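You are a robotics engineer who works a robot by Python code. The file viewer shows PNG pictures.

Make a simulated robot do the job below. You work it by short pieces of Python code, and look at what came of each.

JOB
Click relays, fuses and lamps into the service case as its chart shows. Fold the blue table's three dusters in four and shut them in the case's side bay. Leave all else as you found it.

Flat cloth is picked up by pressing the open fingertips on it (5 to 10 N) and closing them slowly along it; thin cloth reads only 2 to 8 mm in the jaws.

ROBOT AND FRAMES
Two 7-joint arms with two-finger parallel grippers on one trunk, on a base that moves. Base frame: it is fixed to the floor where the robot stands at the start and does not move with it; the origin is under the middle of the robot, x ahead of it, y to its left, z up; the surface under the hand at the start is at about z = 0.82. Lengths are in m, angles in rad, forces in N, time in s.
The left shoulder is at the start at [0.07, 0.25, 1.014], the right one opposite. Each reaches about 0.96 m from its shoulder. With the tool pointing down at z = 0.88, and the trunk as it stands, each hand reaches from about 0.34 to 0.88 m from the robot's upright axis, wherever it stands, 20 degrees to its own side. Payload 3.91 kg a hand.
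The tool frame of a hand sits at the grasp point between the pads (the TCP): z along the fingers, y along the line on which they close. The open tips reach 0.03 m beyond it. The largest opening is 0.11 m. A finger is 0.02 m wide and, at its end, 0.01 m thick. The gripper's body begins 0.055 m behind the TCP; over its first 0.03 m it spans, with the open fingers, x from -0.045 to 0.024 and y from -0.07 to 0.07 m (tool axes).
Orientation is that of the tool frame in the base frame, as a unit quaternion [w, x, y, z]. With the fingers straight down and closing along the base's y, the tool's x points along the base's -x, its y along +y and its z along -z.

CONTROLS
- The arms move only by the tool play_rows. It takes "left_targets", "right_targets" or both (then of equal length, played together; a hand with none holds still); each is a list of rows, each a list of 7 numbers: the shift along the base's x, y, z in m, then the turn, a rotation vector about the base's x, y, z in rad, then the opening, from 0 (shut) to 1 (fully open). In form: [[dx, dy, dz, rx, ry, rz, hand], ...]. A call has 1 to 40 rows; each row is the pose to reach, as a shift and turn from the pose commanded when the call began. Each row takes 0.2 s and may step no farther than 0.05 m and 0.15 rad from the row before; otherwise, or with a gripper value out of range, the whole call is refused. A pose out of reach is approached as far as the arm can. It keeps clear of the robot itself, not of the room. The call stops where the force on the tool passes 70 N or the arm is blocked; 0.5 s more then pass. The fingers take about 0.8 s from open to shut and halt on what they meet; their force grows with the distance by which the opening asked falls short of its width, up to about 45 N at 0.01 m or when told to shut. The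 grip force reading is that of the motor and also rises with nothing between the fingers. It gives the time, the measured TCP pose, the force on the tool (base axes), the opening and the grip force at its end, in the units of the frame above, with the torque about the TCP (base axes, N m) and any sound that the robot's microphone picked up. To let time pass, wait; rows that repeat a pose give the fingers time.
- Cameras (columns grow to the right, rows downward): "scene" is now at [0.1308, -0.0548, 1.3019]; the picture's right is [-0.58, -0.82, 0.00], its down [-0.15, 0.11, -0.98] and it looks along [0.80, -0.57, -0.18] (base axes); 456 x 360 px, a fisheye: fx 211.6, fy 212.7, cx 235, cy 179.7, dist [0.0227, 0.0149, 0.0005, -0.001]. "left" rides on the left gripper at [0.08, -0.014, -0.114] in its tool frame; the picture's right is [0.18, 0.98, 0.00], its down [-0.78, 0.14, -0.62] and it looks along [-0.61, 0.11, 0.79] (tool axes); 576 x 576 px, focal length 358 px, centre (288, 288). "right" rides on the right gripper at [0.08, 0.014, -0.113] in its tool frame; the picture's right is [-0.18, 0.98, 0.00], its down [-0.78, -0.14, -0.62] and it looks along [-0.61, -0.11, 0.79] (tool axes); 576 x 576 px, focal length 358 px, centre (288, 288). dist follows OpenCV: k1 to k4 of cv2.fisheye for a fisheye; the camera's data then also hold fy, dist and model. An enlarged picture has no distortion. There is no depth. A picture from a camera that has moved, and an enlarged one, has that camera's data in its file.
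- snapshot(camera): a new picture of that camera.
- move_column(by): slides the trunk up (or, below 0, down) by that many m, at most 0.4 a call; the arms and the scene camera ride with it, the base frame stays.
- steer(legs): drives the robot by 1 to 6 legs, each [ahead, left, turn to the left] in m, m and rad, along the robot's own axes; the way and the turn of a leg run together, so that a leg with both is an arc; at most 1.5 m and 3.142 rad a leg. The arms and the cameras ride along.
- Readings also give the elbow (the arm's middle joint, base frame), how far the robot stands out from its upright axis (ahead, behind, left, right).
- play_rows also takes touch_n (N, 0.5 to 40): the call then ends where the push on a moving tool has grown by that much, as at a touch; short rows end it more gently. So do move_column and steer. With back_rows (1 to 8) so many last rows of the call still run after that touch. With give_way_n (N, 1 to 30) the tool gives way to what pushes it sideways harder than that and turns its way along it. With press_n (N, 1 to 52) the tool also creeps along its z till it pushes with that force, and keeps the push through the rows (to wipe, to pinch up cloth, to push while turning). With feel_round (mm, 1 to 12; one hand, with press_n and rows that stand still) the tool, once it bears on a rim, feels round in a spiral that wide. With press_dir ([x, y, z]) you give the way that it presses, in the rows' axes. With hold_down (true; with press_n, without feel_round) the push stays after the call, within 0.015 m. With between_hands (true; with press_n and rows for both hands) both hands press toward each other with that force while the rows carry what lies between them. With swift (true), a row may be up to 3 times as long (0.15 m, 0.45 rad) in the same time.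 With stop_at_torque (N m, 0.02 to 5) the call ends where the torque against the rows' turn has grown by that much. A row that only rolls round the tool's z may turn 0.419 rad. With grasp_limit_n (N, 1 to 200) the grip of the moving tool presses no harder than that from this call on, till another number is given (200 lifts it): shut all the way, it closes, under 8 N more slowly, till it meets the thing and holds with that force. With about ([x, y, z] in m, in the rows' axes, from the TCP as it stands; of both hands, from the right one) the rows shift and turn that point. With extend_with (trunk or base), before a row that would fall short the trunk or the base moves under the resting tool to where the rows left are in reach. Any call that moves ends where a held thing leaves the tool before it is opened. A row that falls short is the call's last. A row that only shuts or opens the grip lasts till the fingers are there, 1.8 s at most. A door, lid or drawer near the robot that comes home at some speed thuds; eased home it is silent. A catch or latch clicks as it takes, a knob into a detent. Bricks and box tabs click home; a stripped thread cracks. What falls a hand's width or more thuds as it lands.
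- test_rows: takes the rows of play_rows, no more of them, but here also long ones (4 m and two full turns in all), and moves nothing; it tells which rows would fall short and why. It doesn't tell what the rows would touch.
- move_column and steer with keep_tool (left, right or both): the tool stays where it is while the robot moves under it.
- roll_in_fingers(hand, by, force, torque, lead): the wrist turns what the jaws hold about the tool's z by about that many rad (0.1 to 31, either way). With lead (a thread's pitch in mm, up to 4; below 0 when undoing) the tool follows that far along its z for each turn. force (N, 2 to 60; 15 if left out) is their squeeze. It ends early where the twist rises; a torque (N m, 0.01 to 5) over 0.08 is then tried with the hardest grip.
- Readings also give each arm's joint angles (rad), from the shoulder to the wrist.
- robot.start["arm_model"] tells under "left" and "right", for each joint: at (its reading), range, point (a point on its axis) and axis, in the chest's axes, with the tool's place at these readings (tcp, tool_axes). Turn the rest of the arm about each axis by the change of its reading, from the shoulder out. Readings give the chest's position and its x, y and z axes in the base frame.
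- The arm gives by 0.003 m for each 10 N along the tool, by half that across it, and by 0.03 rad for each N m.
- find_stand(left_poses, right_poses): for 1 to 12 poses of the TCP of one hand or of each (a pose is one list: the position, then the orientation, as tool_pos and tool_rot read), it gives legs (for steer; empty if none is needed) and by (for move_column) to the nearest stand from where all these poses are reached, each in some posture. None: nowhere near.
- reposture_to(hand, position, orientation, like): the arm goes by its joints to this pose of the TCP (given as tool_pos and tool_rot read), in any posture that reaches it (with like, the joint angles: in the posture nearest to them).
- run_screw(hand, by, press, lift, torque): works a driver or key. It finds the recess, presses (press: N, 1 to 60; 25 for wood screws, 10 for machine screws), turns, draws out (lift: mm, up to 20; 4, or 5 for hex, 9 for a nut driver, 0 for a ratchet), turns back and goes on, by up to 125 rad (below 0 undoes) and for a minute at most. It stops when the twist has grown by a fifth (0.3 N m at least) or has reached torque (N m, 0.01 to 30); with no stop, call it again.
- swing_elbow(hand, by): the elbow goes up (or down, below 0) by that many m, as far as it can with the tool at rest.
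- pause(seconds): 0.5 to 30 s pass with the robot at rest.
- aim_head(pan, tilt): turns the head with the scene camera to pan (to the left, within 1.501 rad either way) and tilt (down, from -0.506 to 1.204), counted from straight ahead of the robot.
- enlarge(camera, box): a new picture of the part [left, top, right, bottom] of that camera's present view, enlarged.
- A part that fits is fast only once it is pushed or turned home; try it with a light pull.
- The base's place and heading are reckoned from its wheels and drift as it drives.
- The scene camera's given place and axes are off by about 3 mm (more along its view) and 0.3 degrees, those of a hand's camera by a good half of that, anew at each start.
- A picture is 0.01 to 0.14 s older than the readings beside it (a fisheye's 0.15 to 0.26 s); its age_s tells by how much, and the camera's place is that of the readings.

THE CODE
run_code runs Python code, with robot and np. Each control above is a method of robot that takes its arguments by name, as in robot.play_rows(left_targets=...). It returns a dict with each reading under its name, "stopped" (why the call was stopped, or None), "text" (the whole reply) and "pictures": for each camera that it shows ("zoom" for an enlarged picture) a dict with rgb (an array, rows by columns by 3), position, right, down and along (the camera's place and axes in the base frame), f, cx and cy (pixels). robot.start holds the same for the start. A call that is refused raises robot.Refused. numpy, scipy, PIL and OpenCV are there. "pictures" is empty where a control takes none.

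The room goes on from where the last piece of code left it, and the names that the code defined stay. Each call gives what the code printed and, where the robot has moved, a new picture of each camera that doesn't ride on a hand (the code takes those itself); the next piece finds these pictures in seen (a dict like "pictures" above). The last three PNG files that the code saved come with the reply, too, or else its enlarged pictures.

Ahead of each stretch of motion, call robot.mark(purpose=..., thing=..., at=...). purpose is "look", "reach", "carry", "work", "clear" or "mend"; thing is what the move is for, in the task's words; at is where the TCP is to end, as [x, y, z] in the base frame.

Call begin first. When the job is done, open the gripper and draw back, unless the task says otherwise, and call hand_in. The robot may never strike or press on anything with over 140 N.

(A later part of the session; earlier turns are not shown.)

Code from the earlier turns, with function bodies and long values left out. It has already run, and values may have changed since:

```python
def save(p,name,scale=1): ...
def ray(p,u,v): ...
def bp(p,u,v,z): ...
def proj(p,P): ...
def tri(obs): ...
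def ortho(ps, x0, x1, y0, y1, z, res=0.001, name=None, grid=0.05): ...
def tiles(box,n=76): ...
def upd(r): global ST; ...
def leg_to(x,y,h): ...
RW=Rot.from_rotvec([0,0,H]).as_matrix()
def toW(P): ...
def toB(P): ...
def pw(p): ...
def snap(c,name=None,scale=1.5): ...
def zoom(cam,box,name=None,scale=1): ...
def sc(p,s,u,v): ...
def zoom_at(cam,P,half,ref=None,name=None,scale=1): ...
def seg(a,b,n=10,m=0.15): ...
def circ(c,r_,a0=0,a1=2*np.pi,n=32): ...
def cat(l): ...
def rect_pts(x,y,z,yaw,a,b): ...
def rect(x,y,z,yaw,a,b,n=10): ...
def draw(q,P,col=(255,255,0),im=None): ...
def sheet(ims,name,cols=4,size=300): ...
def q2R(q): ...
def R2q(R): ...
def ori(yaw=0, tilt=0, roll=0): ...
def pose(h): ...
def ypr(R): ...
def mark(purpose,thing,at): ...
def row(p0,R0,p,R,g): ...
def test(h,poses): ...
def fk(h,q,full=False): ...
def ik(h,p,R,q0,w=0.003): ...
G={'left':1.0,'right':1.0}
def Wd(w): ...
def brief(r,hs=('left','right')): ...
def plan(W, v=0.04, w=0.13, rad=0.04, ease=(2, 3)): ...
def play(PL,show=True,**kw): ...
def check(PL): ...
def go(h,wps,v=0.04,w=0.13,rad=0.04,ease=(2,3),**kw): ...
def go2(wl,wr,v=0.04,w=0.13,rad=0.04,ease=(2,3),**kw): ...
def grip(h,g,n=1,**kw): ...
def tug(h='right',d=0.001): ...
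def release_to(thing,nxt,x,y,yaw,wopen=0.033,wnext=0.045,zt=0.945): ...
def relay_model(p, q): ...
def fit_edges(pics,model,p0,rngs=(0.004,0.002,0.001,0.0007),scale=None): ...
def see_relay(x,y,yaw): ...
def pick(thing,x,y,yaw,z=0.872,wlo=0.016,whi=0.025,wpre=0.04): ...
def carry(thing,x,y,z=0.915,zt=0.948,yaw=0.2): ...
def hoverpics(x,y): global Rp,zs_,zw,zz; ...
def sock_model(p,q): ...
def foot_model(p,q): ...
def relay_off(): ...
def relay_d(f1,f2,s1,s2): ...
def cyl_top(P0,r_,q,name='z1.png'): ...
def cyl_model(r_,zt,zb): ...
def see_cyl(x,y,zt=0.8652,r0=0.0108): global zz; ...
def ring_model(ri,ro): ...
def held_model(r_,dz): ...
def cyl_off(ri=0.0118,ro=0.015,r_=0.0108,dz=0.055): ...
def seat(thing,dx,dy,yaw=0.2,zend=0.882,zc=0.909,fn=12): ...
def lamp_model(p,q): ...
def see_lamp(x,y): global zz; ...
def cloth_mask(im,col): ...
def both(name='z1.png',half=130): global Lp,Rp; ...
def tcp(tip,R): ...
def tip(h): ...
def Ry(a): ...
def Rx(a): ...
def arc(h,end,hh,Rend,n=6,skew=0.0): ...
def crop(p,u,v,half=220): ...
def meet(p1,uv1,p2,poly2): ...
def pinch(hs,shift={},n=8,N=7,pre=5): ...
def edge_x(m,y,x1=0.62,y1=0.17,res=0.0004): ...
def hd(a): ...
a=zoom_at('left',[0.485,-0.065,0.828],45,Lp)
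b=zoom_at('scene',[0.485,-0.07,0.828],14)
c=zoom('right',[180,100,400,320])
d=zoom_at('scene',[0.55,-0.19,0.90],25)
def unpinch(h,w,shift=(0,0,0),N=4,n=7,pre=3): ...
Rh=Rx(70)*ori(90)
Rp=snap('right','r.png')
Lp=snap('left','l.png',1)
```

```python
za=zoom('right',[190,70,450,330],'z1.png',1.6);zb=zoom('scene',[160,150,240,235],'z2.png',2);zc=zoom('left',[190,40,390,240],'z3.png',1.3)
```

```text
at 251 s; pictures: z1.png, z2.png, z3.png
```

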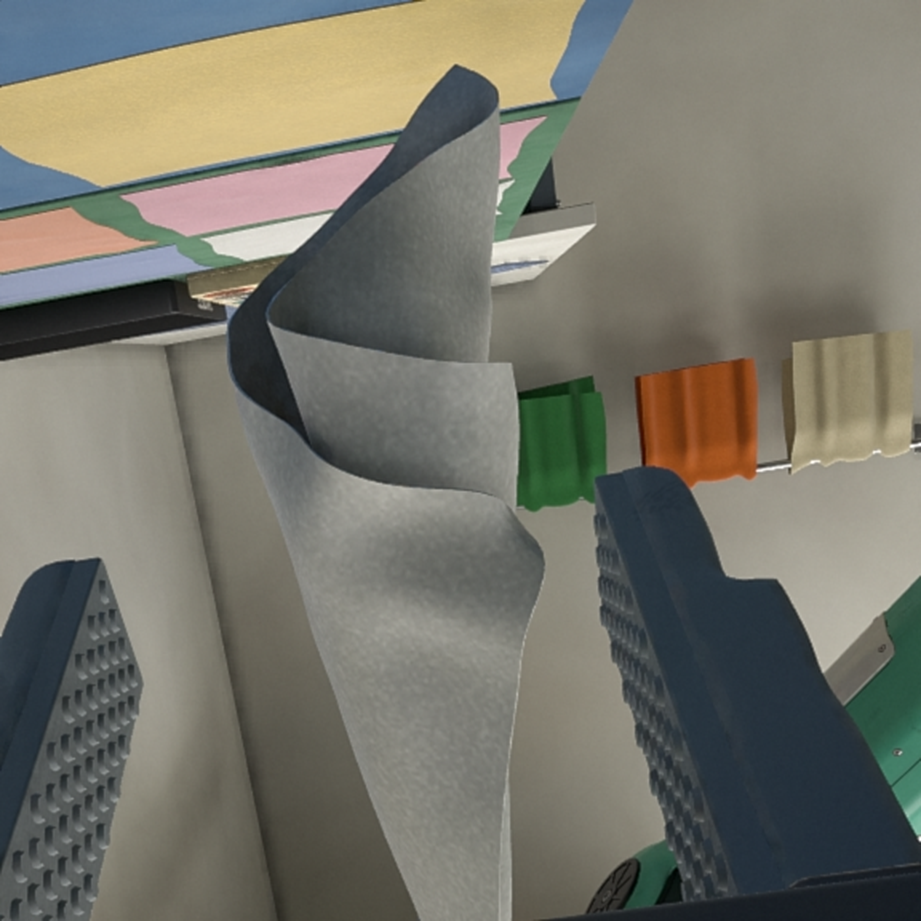

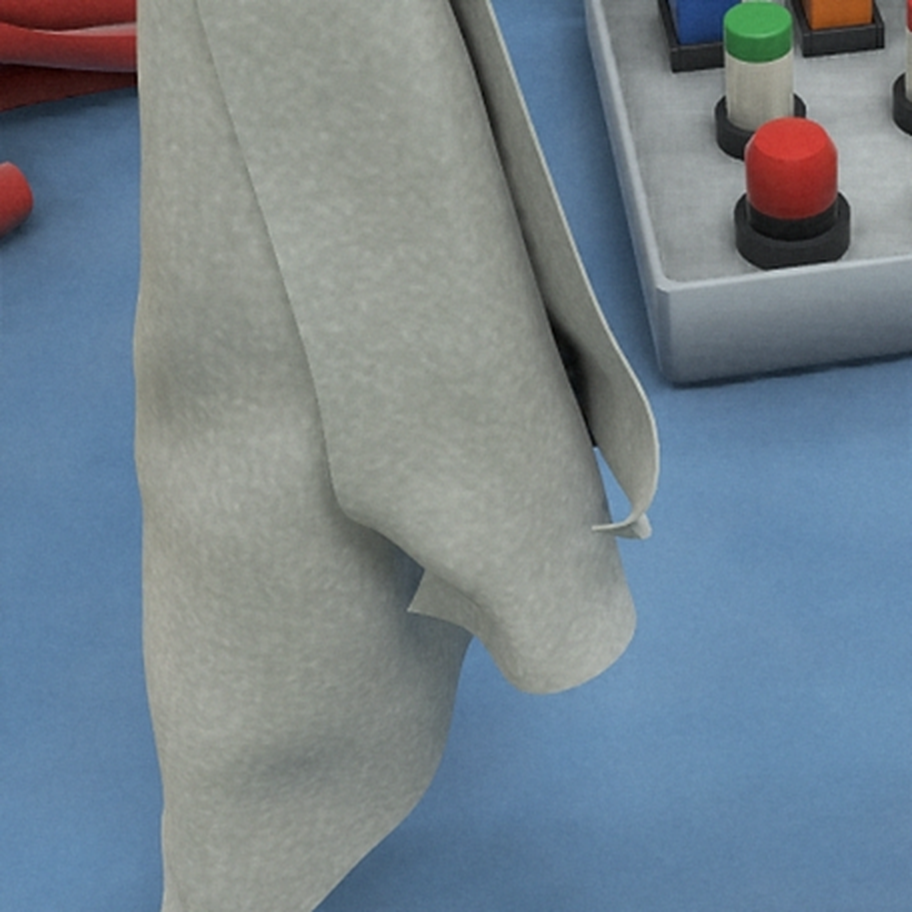

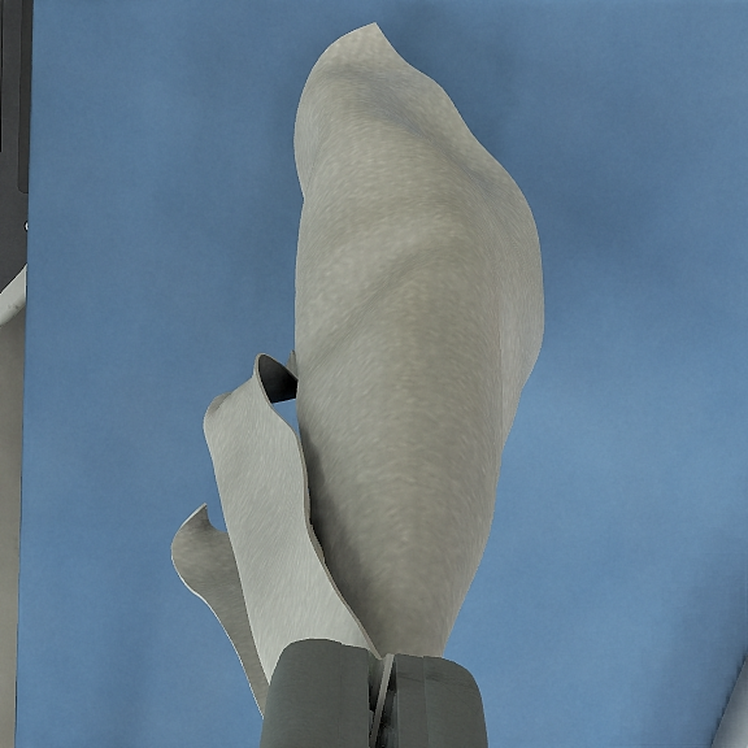

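```python
mark('mend','white duster',[0.43,0.0,1.20])
go('left',[([0.43,0.0,1.20],ori(-5),None)],w=0.11,ease=(3,4))
r=upd(robot.pause(seconds=2.0))
def multi():
    global za,zb,zc
    za=zoom('right',[160,70,420,330]);zb=zoom('scene',[165,130,265,235]);zc=zoom('left',[170,40,410,280])
multi();save(za,'z1.png',1.6);save(zb,'z2.png',2);save(zc,'z3.png',1.3)
```

```text
t=254.6 stopped=None
 left p=[0.4305 0.0002 1.1998] ypr=[-5.1  0.1 -0.3] F=[0.2 0.4 0.1] w=0.0016 gf=45.0 q=[ 2.59  0.28 -1.85  1.56  2.54 -1.65  1.09]
 left joints allow a turn about the tool's z of: [4.363, -2.094]
at 257 s; pictures: scene, z1.png, z2.png, z3.png
```

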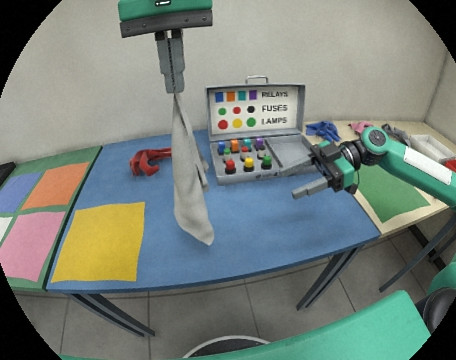

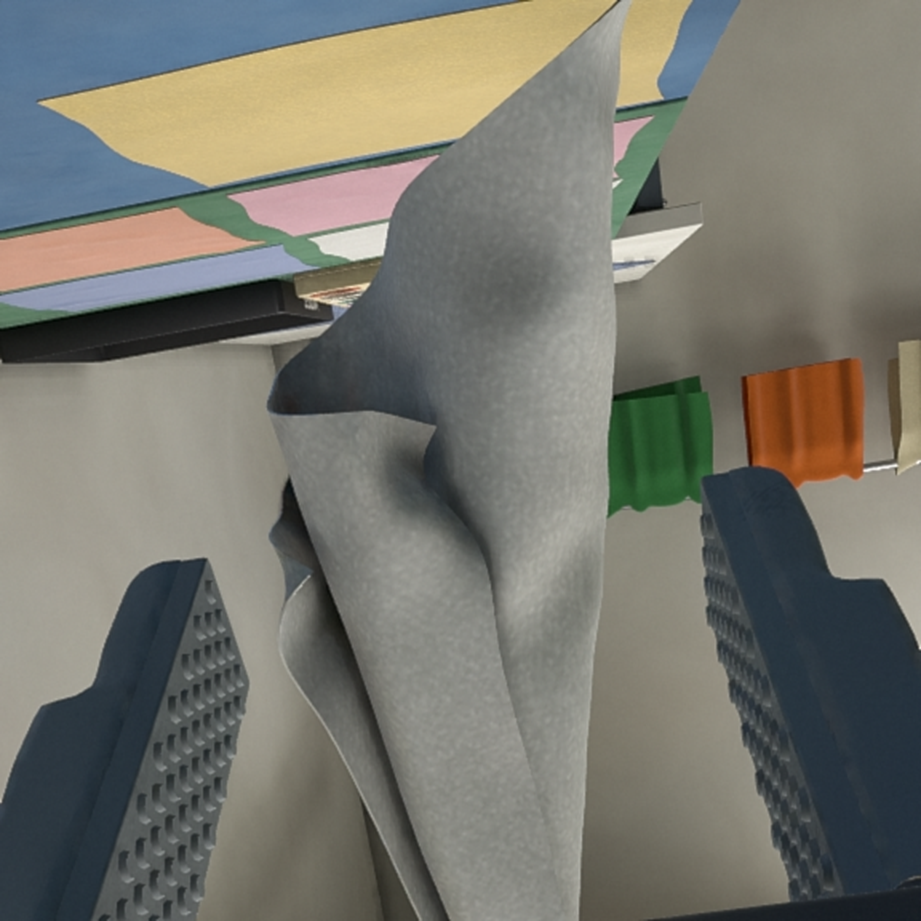

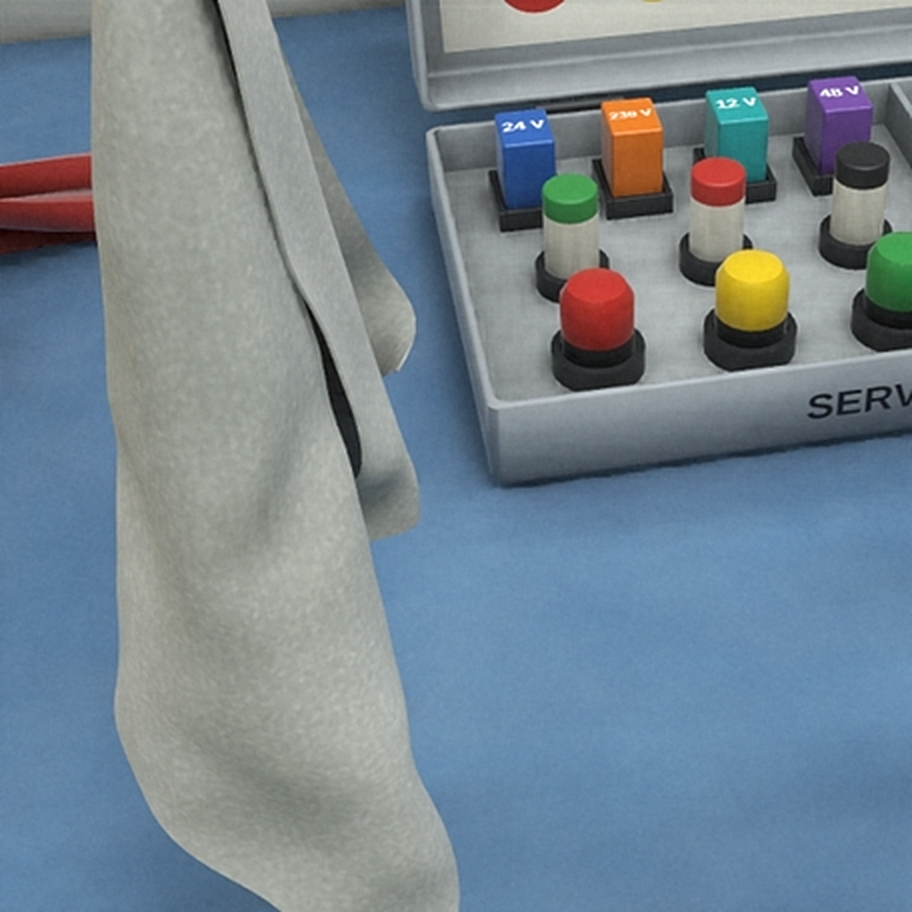

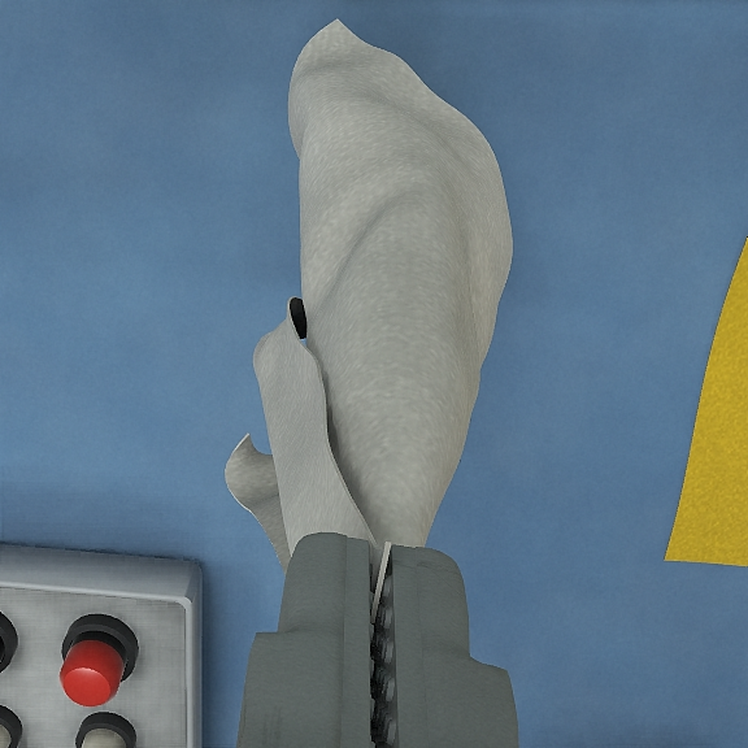

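```python
multi();sheet([za['rgb'],zb['rgb'],zc['rgb']],'z1.png',3,456)
print('tip',tri([sc(za,1.6,311,573),sc(zb,2,396,371),sc(zc,1.3,248,434)]))
print('bulge',tri([sc(za,1.6,282,640),sc(zb,2,415,325),sc(zc,1.3,226,475)]))
print('front fold',tri([sc(za,1.6,270,410),sc(zb,2,420,500),sc(zc,1.3,254,360)]))
poly=np.array([(396,371),(410,350),(415,325),(408,295),(380,255),(345,190),(315,125),(290,70)])/2
for uv in[(290,600),(281,635),(290,672),(320,720),(355,790),(390,860),(420,918)]: print(meet(za,np.array(uv)/1.6,zb,poly))
poly=np.array([(417,520),(417,480),(395,410),(365,310),(330,200),(295,90),(265,0)])/2
for uv in[(275,425),(295,490),(325,570),(360,670),(400,790)]: print('fold',meet(za,np.array(uv)/1.6,zb,poly))
print(tip('left'))
```

```text
tip (array([ 0.4802, -0.0318,  0.9817]), [[-0.1, 1.4], [2.6, 1.2], [3.3, 1.3]])
bulge (array([ 0.4881, -0.0379,  0.9937]), [[2.6, -6.0], [1.7, -5.9], [1.3, -0.5]])
front fold (array([ 0.477 , -0.0345,  0.9396]), [[10.5, -3.4], [3.4, 2.4], [1.0, 13.7]])
(array([ 0.486 , -0.0355,  0.9866]), np.float64(0.09581526462145651))
(array([ 0.4901, -0.0362,  0.995 ]), np.float64(0.16041058193766097))
(array([ 0.4907, -0.0324,  1.0057]), np.float64(0.16607984219384817))
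(array([ 0.4865, -0.0276,  1.0209]), np.float64(0.36421230590398174))
(array([ 0.4822, -0.0216,  1.0437]), np.float64(0.21371075958398003))
(array([ 0.4775, -0.0157,  1.0679]), np.float64(0.18650120287497426))
(array([ 0.4713, -0.0212,  1.0847]), np.float64(29.744408771150983))
fold (array([ 0.4812, -0.0329,  0.944 ]), np.float64(0.11892304589306867))
fold (array([ 0.48  , -0.0309,  0.9603]), np.float64(0.34506544212255486))
fold (array([ 0.477 , -0.0282,  0.9815]), np.float64(0.2965869506376266))
fold (array([ 0.4738, -0.0244,  1.0097]), np.float64(0.48036414835253916))
fold (array([ 0.4702, -0.0194,  1.0462]), np.float64(0.14898693988894154))
[0.4304 0.     1.1698]
at 257 s; pictures: z1.png
```

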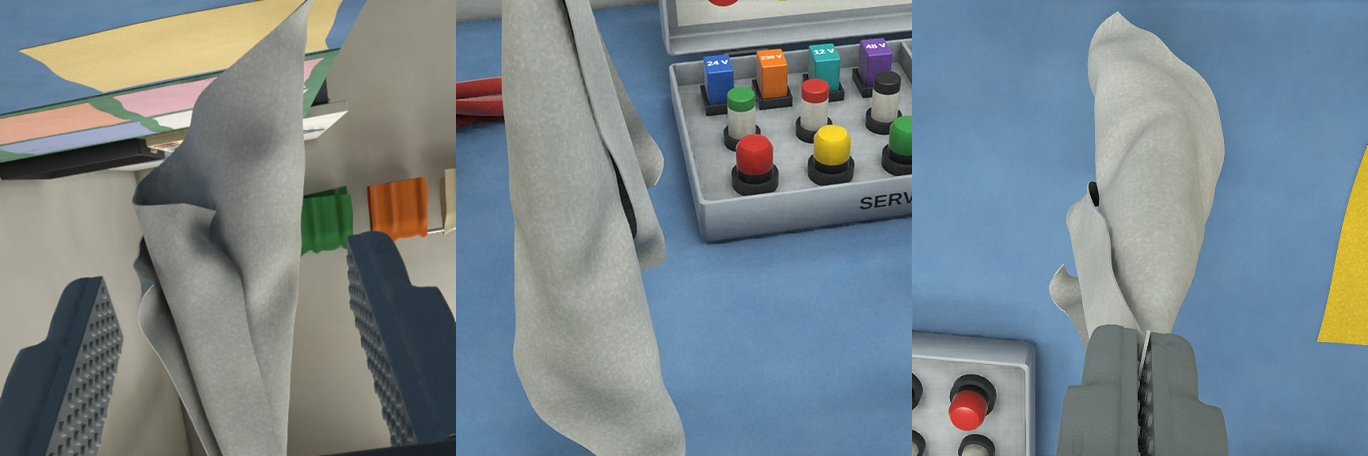

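```python
dz_=Rh.apply([0,0,1]);E=np.array([0.495,-0.0345,1.001])
mark('mend','white duster',tcp(E+0.017*dz_,Rh))
go('right',[(tcp(E-0.06*dz_,Rh),Rh,Wd(0.022)),(tcp(E-0.012*dz_,Rh),None,None)],v=0.025,rad=0.02)
za=zoom('right',[200,130,380,310],'z1.png',1.3);zb=zoom_at('scene',E,25,None,'z2.png',1.5);zc=zoom('left',[170,100,330,260],'z3.png',1.3)
```

```text
t=259.0 stopped=None
 right p=[ 0.4948 -0.0735  1.0158] ypr=[89.9 70.2  0.3] F=[0.4 0.2 0.1] w=0.0217 gf=0.0 q=[ 1.69  0.97 -1.51  2.06  2.49 -0.65 -0.85]
 right joints allow a turn about the tool's z of: [4.189, -2.443]
at 259 s; pictures: scene, z1.png, z2.png, z3.png
```

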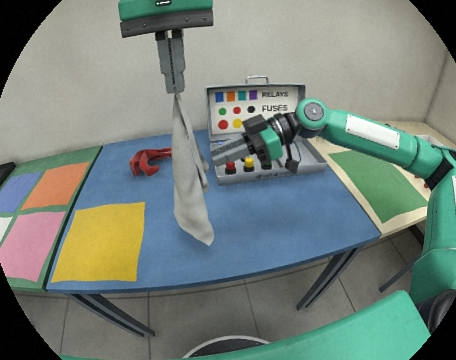

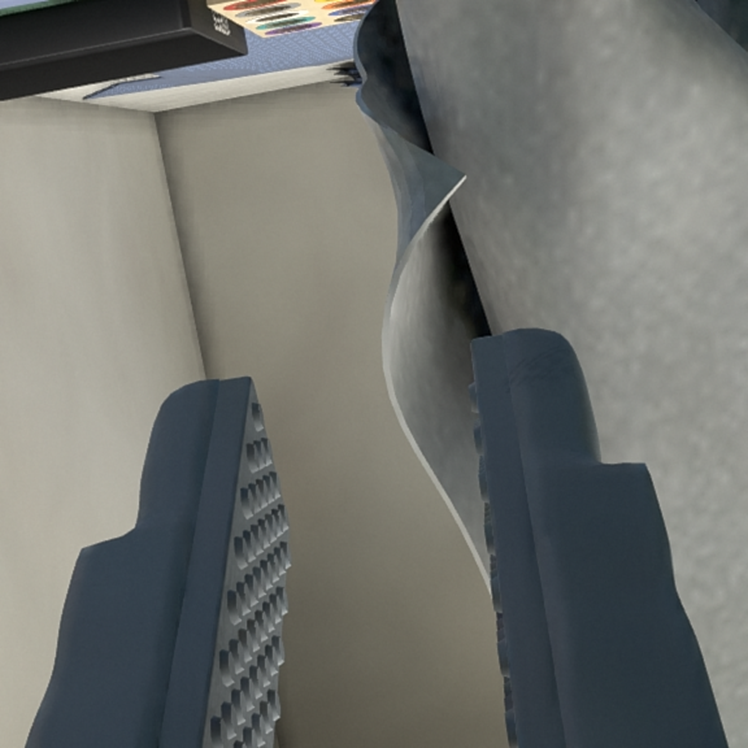

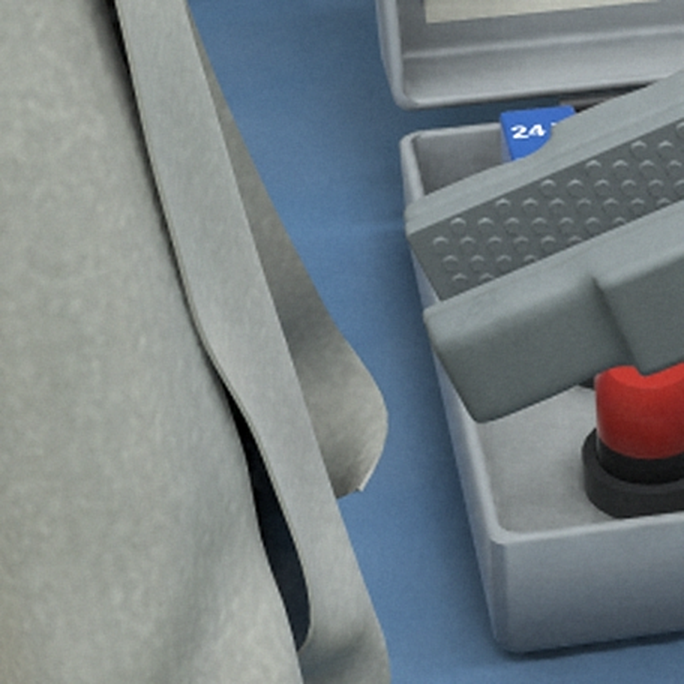

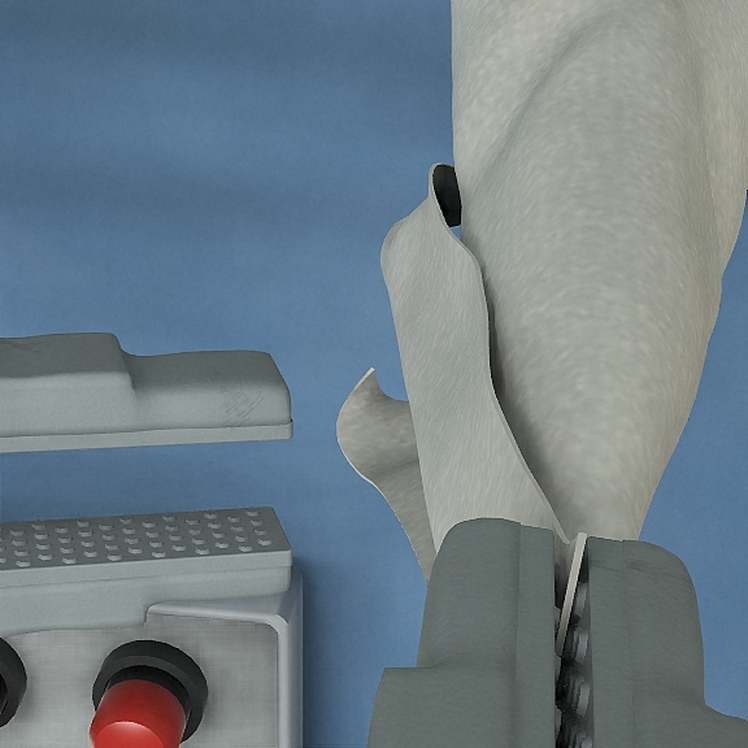

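```python
E=np.array([0.494,-0.0345,0.999])
go('right',[(tcp(E+0.017*dz_,Rh),Rh,None)],v=0.012,ease=(1,1),show=False)
a1=zoom('right',[200,130,380,310]);c1=zoom('left',[170,100,330,260])
p,R=pose('right')
go('right',[(p+[-0.004,0,0],None,0)],v=0.004,ease=(0,0),show=False);grip('right',0)
za=zoom('right',[200,130,380,310]);zc=zoom('left',[170,100,330,260])
sheet([a1['rgb'],c1['rgb'],za['rgb'],zc['rgb']],'z1.png',2,500)
```

```text
t=261.3 stopped=None
 right p=[ 0.4898 -0.0475  1.0028] ypr=[90.3 69.8 -0.3] F=[0.5 0.2 0. ] w=0.0017 gf=45.1 q=[ 1.69  0.92 -1.54  2.09  2.42 -0.57 -0.79]
 right joints allow a turn about the tool's z of: [4.189, -2.618]
at 261 s; pictures: scene, z1.png
```

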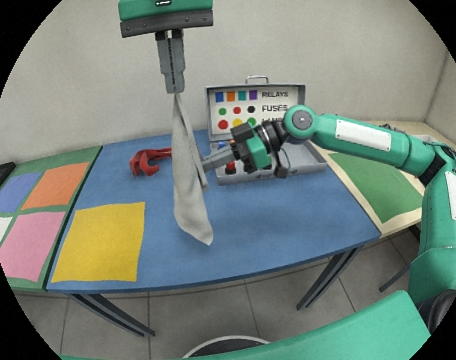

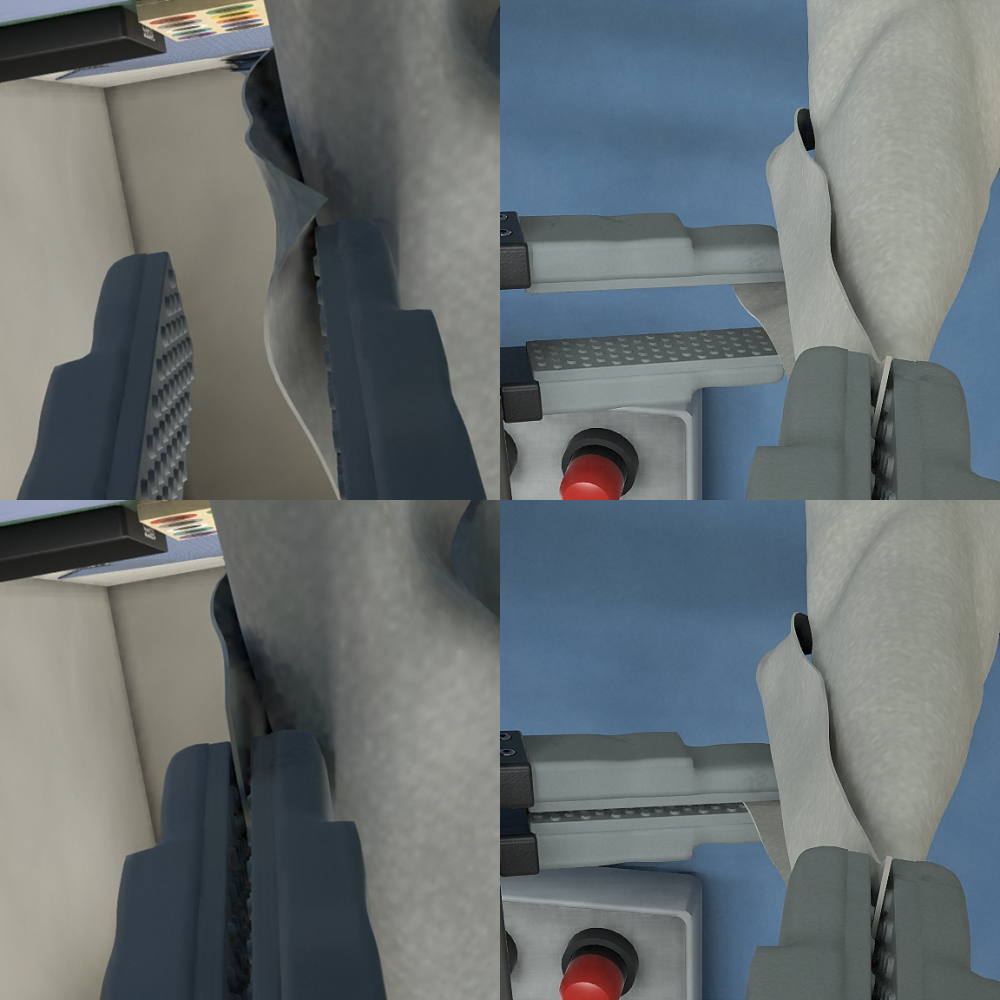

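```python
mark('mend','white duster',[0.42,-0.212,1.135])
R2_=Rx(38)*ori(90)
go2([(tcp([0.425,0.0,1.15],ori(-50)),ori(-50),None),(tcp([0.42,-0.005,1.095],ori(-90)),ori(-90),None)],
    [(tcp([0.45,-0.135,1.025],R2_),R2_,None),(tcp([0.42,-0.212,1.107],ori(90)),ori(90),None)],v=0.025,w=0.11,rad=0.05,ease=(3,4))
zs_=zoom('scene',[140,70,360,290],'z2.png',2);both(half=220)
```

```text
t=265.0 stopped=None
 left p=[ 0.4196 -0.005   1.1245] ypr=[-89.9  -0.1   0.1] F=[-0.1 -0.   0.1] w=0.0016 gf=45.2 q=[ 2.27  0.33 -1.55  1.75  2.27 -1.68 -0.1 ]
 right p=[ 0.4198 -0.2113  1.1374] ypr=[89.9 -0.   0. ] F=[0.3 0.2 0.1] w=0.0017 gf=45.7 q=[ 2.42  0.82 -1.71  1.93  2.29 -1.81 -0.41]
 left joints allow a turn about the tool's z of: [2.967, -3.665] | right joints allow a turn about the tool's z of: [3.665, -2.618]
at 266 s; pictures: scene, z2.png, z1.png
```

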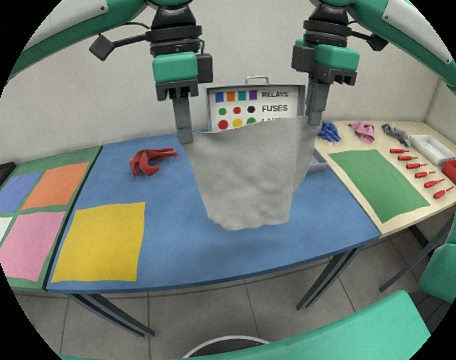

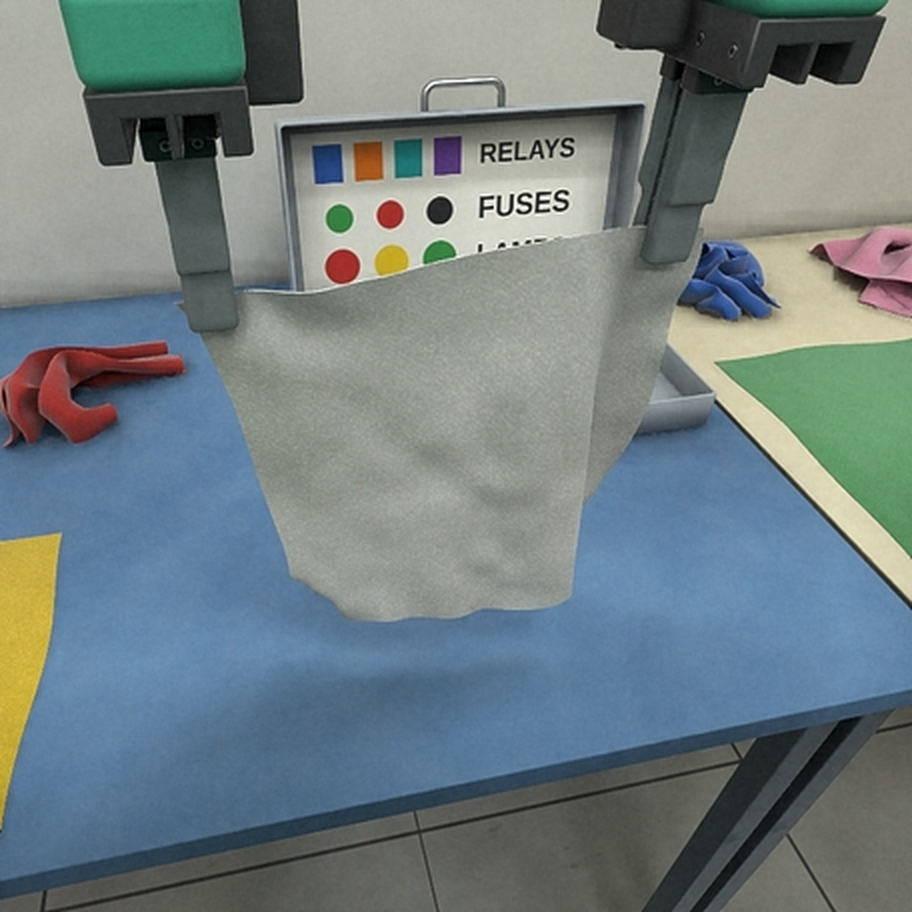

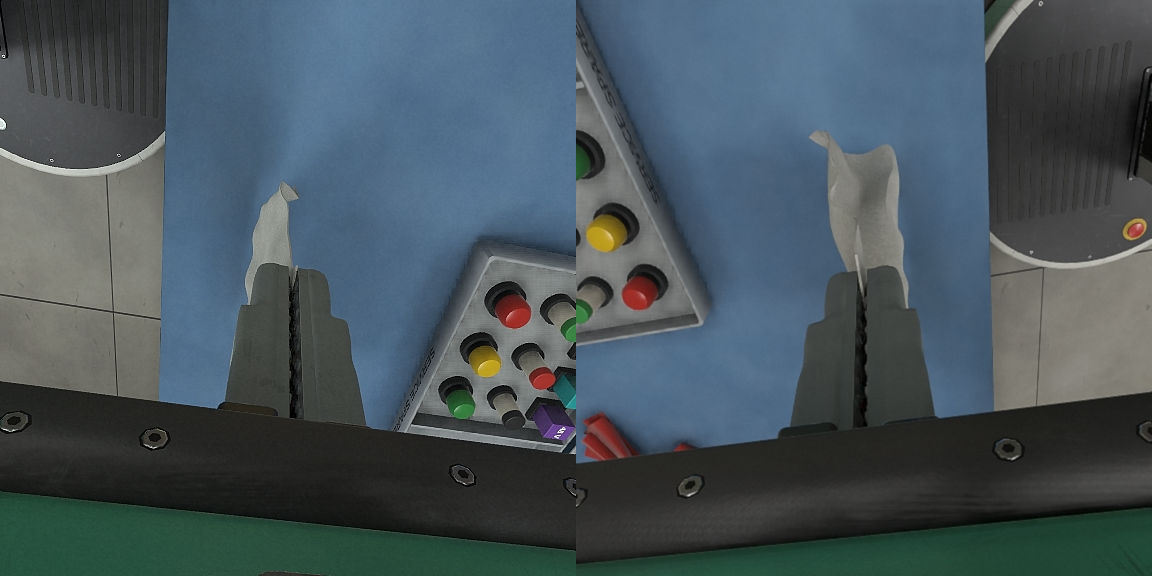

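```python
go2([([0.42,0.001,1.133],None,None)],[([0.42,-0.217,1.131],None,None)],v=0.005,ease=(1,1))
zs_=zoom('scene',[140,70,360,290],'z2.png',2)
a=zoom('left',[180,100,400,320]);b=zoom('right',[180,100,400,320]);sheet([a['rgb'],b['rgb']],'z1.png',2,576)
```

```text
t=268.5 stopped=None
 left p=[ 0.42   -0.0001  1.134 ] ypr=[-89.9   0.2   0. ] F=[ 0.  -5.1 -0.1] w=0.0016 gf=45.3 q=[ 2.28  0.34 -1.54  1.74  2.28 -1.7  -0.11]
 right p=[ 0.4204 -0.2165  1.1304] ypr=[89.9  0.2  0. ] F=[ 0.1  5.2 -0.2] w=0.0017 gf=45.2 q=[ 2.41  0.83 -1.72  1.94  2.28 -1.81 -0.42]
 left joints allow a turn about the tool's z of: [2.967, -3.665] | right joints allow a turn about the tool's z of: [3.665, -2.618]
at 269 s; pictures: scene, z2.png, z1.png
```

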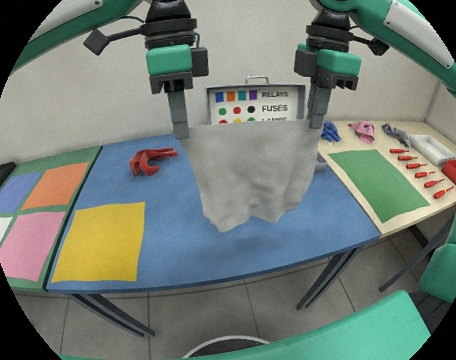

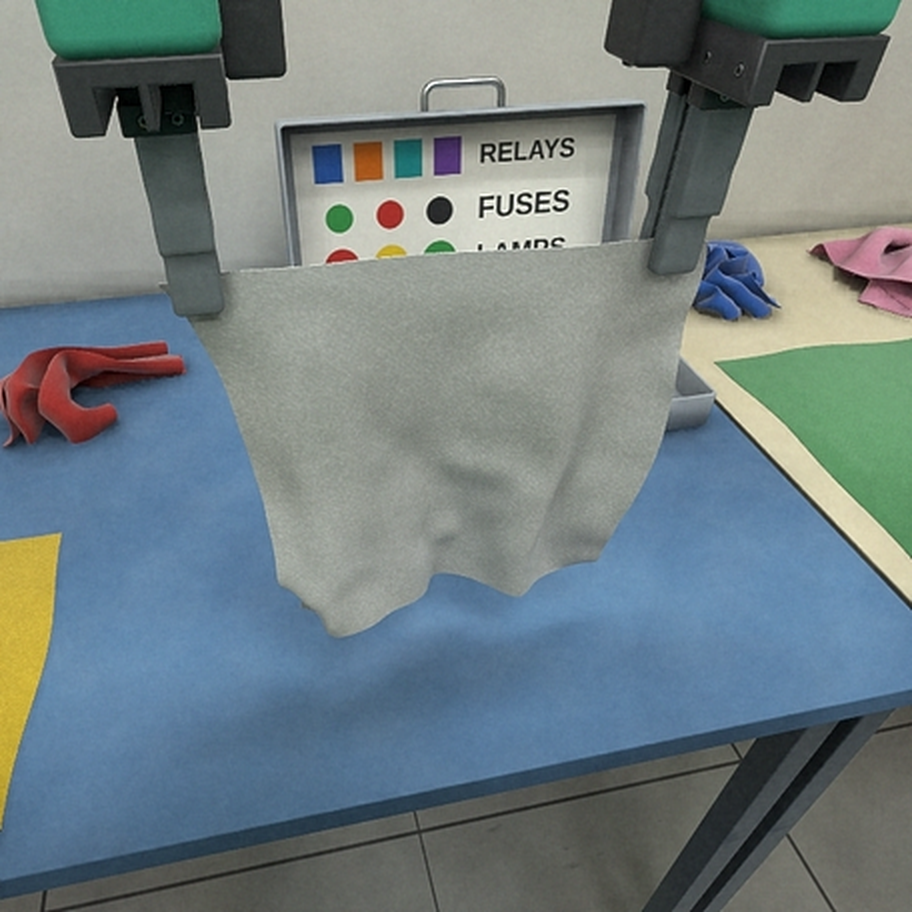

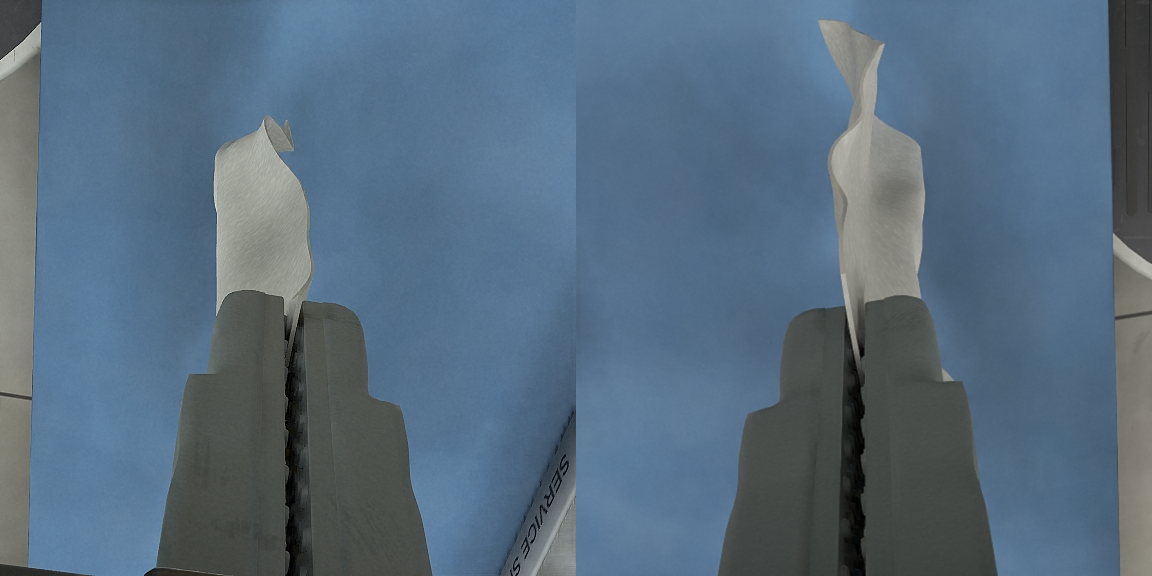

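```python
mark('work','white duster',[0.405,-0.215,0.957])
P_=[(0.50,1.125),(0.565,1.103),(0.535,1.068),(0.475,1.015),(0.405,0.957)]
go2([([x,-0.0015,z+0.003],None,None) for x,z in P_],[([x,-0.215,z],None,None) for x,z in P_],v=0.018,rad=0.025,ease=(3,3))
zs_=zoom('scene',[170,130,330,270],'z2.png',2);both(half=240)
```

```text
t=274.4 stopped=None
 left p=[ 0.4049 -0.0006  0.9599] ypr=[-89.9   0.1  -0.1] F=[-0.1 -2.3  0. ] w=0.0016 gf=45.1 q=[ 2.1   0.36 -1.7   2.04  2.04 -1.4   0.05]
 right p=[ 0.4051 -0.2152  0.9577] ypr=[89.9  0.2  0. ] F=[0.3 2.7 0.2] w=0.0017 gf=45.0 q=[ 2.2   0.94 -1.85  2.27  2.   -1.52 -0.3 ]
 left joints allow a turn about the tool's z of: [3.142, -3.665] | right joints allow a turn about the tool's z of: [3.491, -2.793]
Traceback (most recent call last):
  File "code84", line 5, in <module>
    zs_=zoom('scene',[170,130,330,270],'z2.png',2);both(half=240)
                                                   ~~~~^^^^^^^^^^
  File "code42", line 12, in both
    a=zoom('left',[288-half,230-half,288+half,230+half]);b=zoom('right',[288-half,230-half,288+half,230+half])
  File "code7", line 14, in zoom
    z=pw(robot.enlarge(camera=cam,box=[int(b) for b in box])['pictures']['zoom'])
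         ~~~~~~~~~~~~~^^^^^^^^^^^^^^^^^^^^^^^^^^^^^^^^^^^^^^
Refused: -10 is not a number from 0 to 576
at 274 s; pictures: scene, z2.png
```

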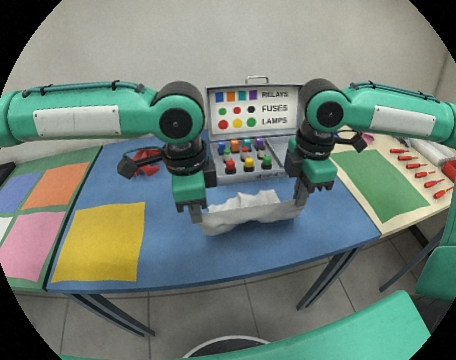

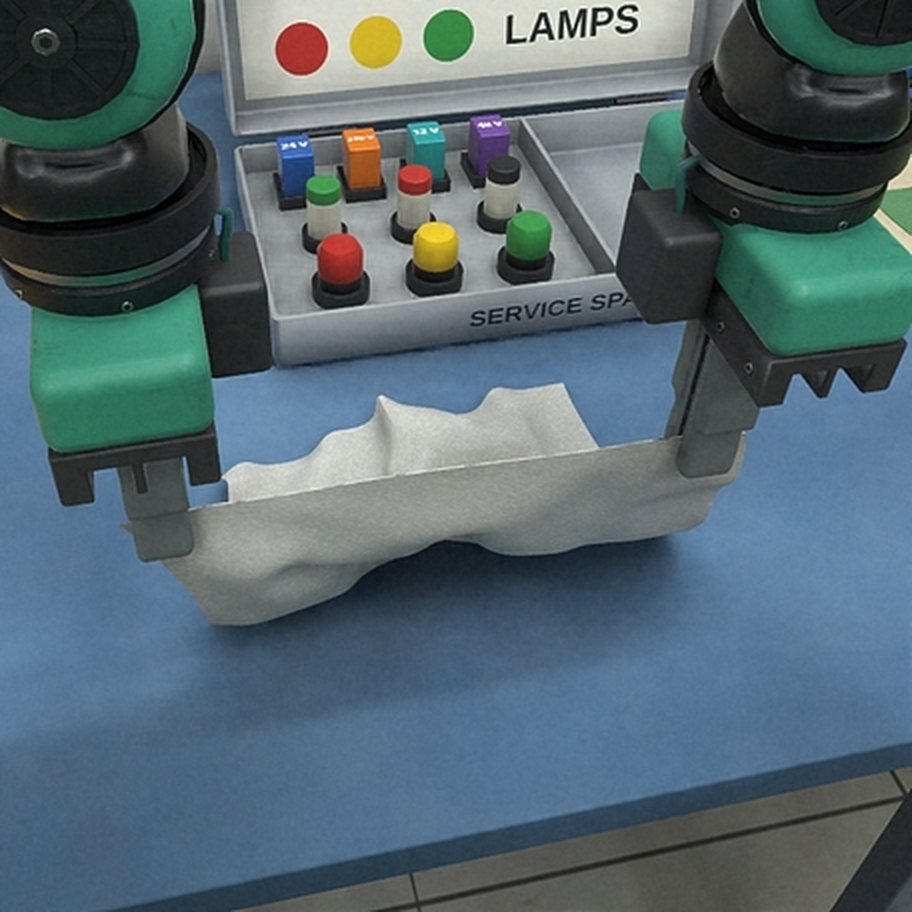

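```python
Lp=snap('left');Rp=snap('right')
a=zoom('left',[200,80,576,400]);b=zoom('right',[0,80,376,400]);sheet([a['rgb'],b['rgb']],'z1.png',2,640)
s=zoom('scene',[195,175,300,240],'z2.png',2)
ortho(s,0.38,0.60,-0.28,0.04,0.823,0.0004,'o.png',grid=0.02)
```

```text
at 274 s; pictures: z1.png, z2.png, o.png
```

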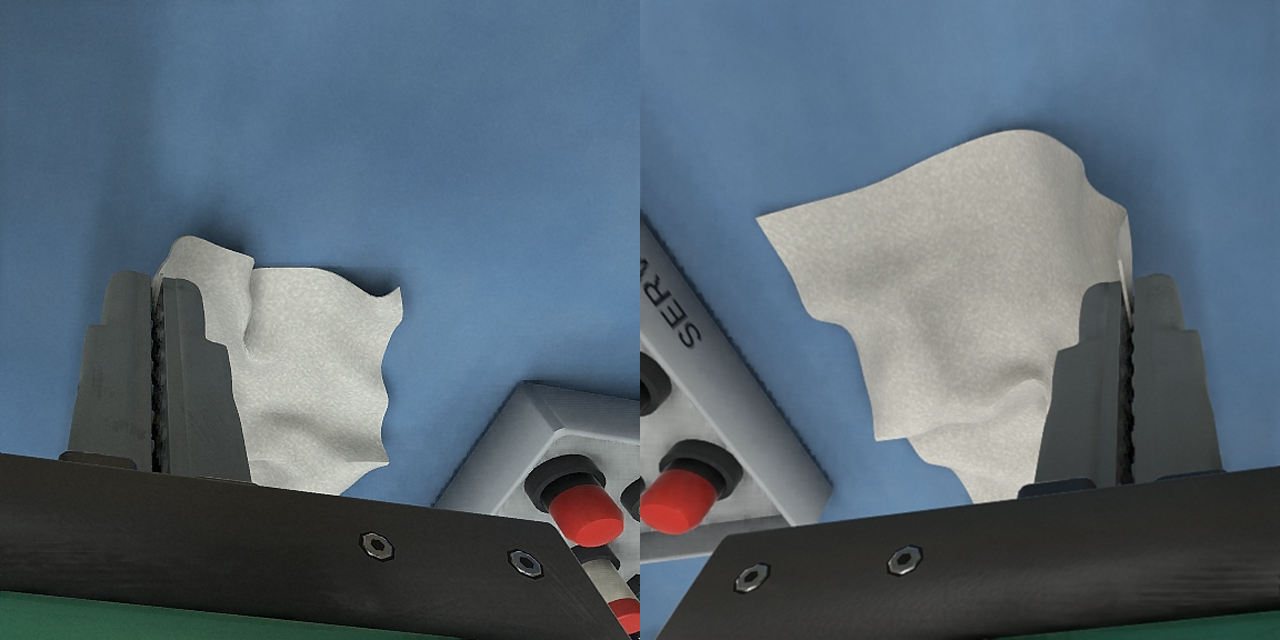

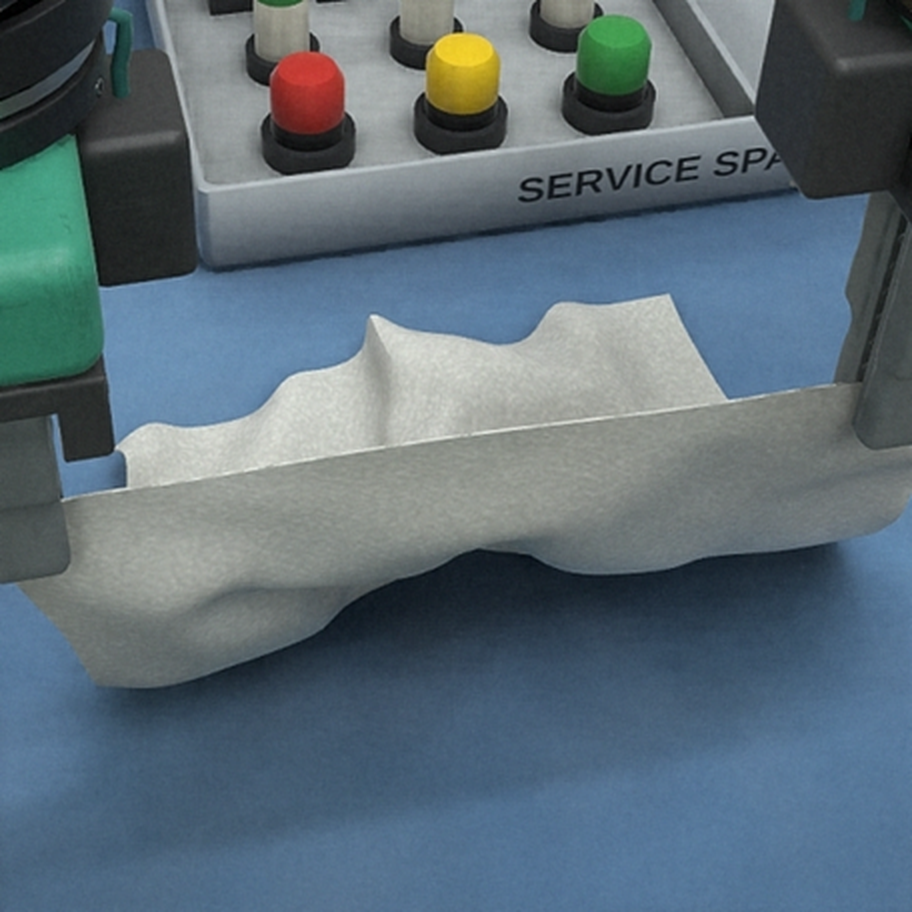

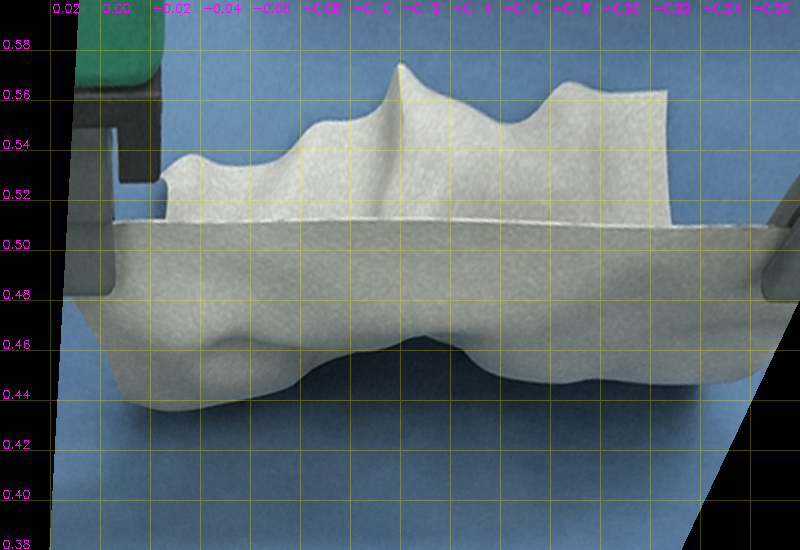

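```python
def toe(a): return Rx(a)*ori(-90),Rx(-a)*ori(90)
Rl,Rr=toe(10);print(Rl.apply([0,0,1]),Rr.apply([0,0,1]))
mark('mend','white duster',[0.555,-0.21,1.115])
go2([(tcp([0.47,-0.001,1.0],Rl),Rl,None),(tcp([0.555,-0.001,1.088],Rl),None,None)],[(tcp([0.47,-0.2155,0.997],Rr),Rr,None),(tcp([0.555,-0.2155,1.085],Rr),None,None)],v=0.02,rad=0.025,ease=(2,4))
zs_=zoom('scene',[160,70,340,250],'z2.png',2)
a=zoom('left',[180,100,400,320]);b=zoom('right',[180,100,400,320]);sheet([a['rgb'],b['rgb']],'z1.png',2,576)
```

```text
[ 0.      0.1736 -0.9848] [ 0.     -0.1736 -0.9848]
t=277.7 stopped=None
 left p=[ 0.5555 -0.0057  1.117 ] ypr=[-89.9  -9.6   0.3] F=[-0.3 -2.4  0.1] w=0.0016 gf=45.4 q=[ 2.24  0.16 -1.76  1.33  2.15 -1.82 -0.44]
 right p=[ 0.555  -0.2102  1.1145] ypr=[90.1 -9.8  0. ] F=[ 0.   2.8 -0.1] w=0.0017 gf=45.0 q=[ 2.34  0.59 -1.89  1.59  2.08 -1.84 -0.66]
 left joints allow a turn about the tool's z of: [2.618, -3.84] | right joints allow a turn about the tool's z of: [3.84, -2.269]
at 278 s; pictures: scene, z2.png, z1.png
```

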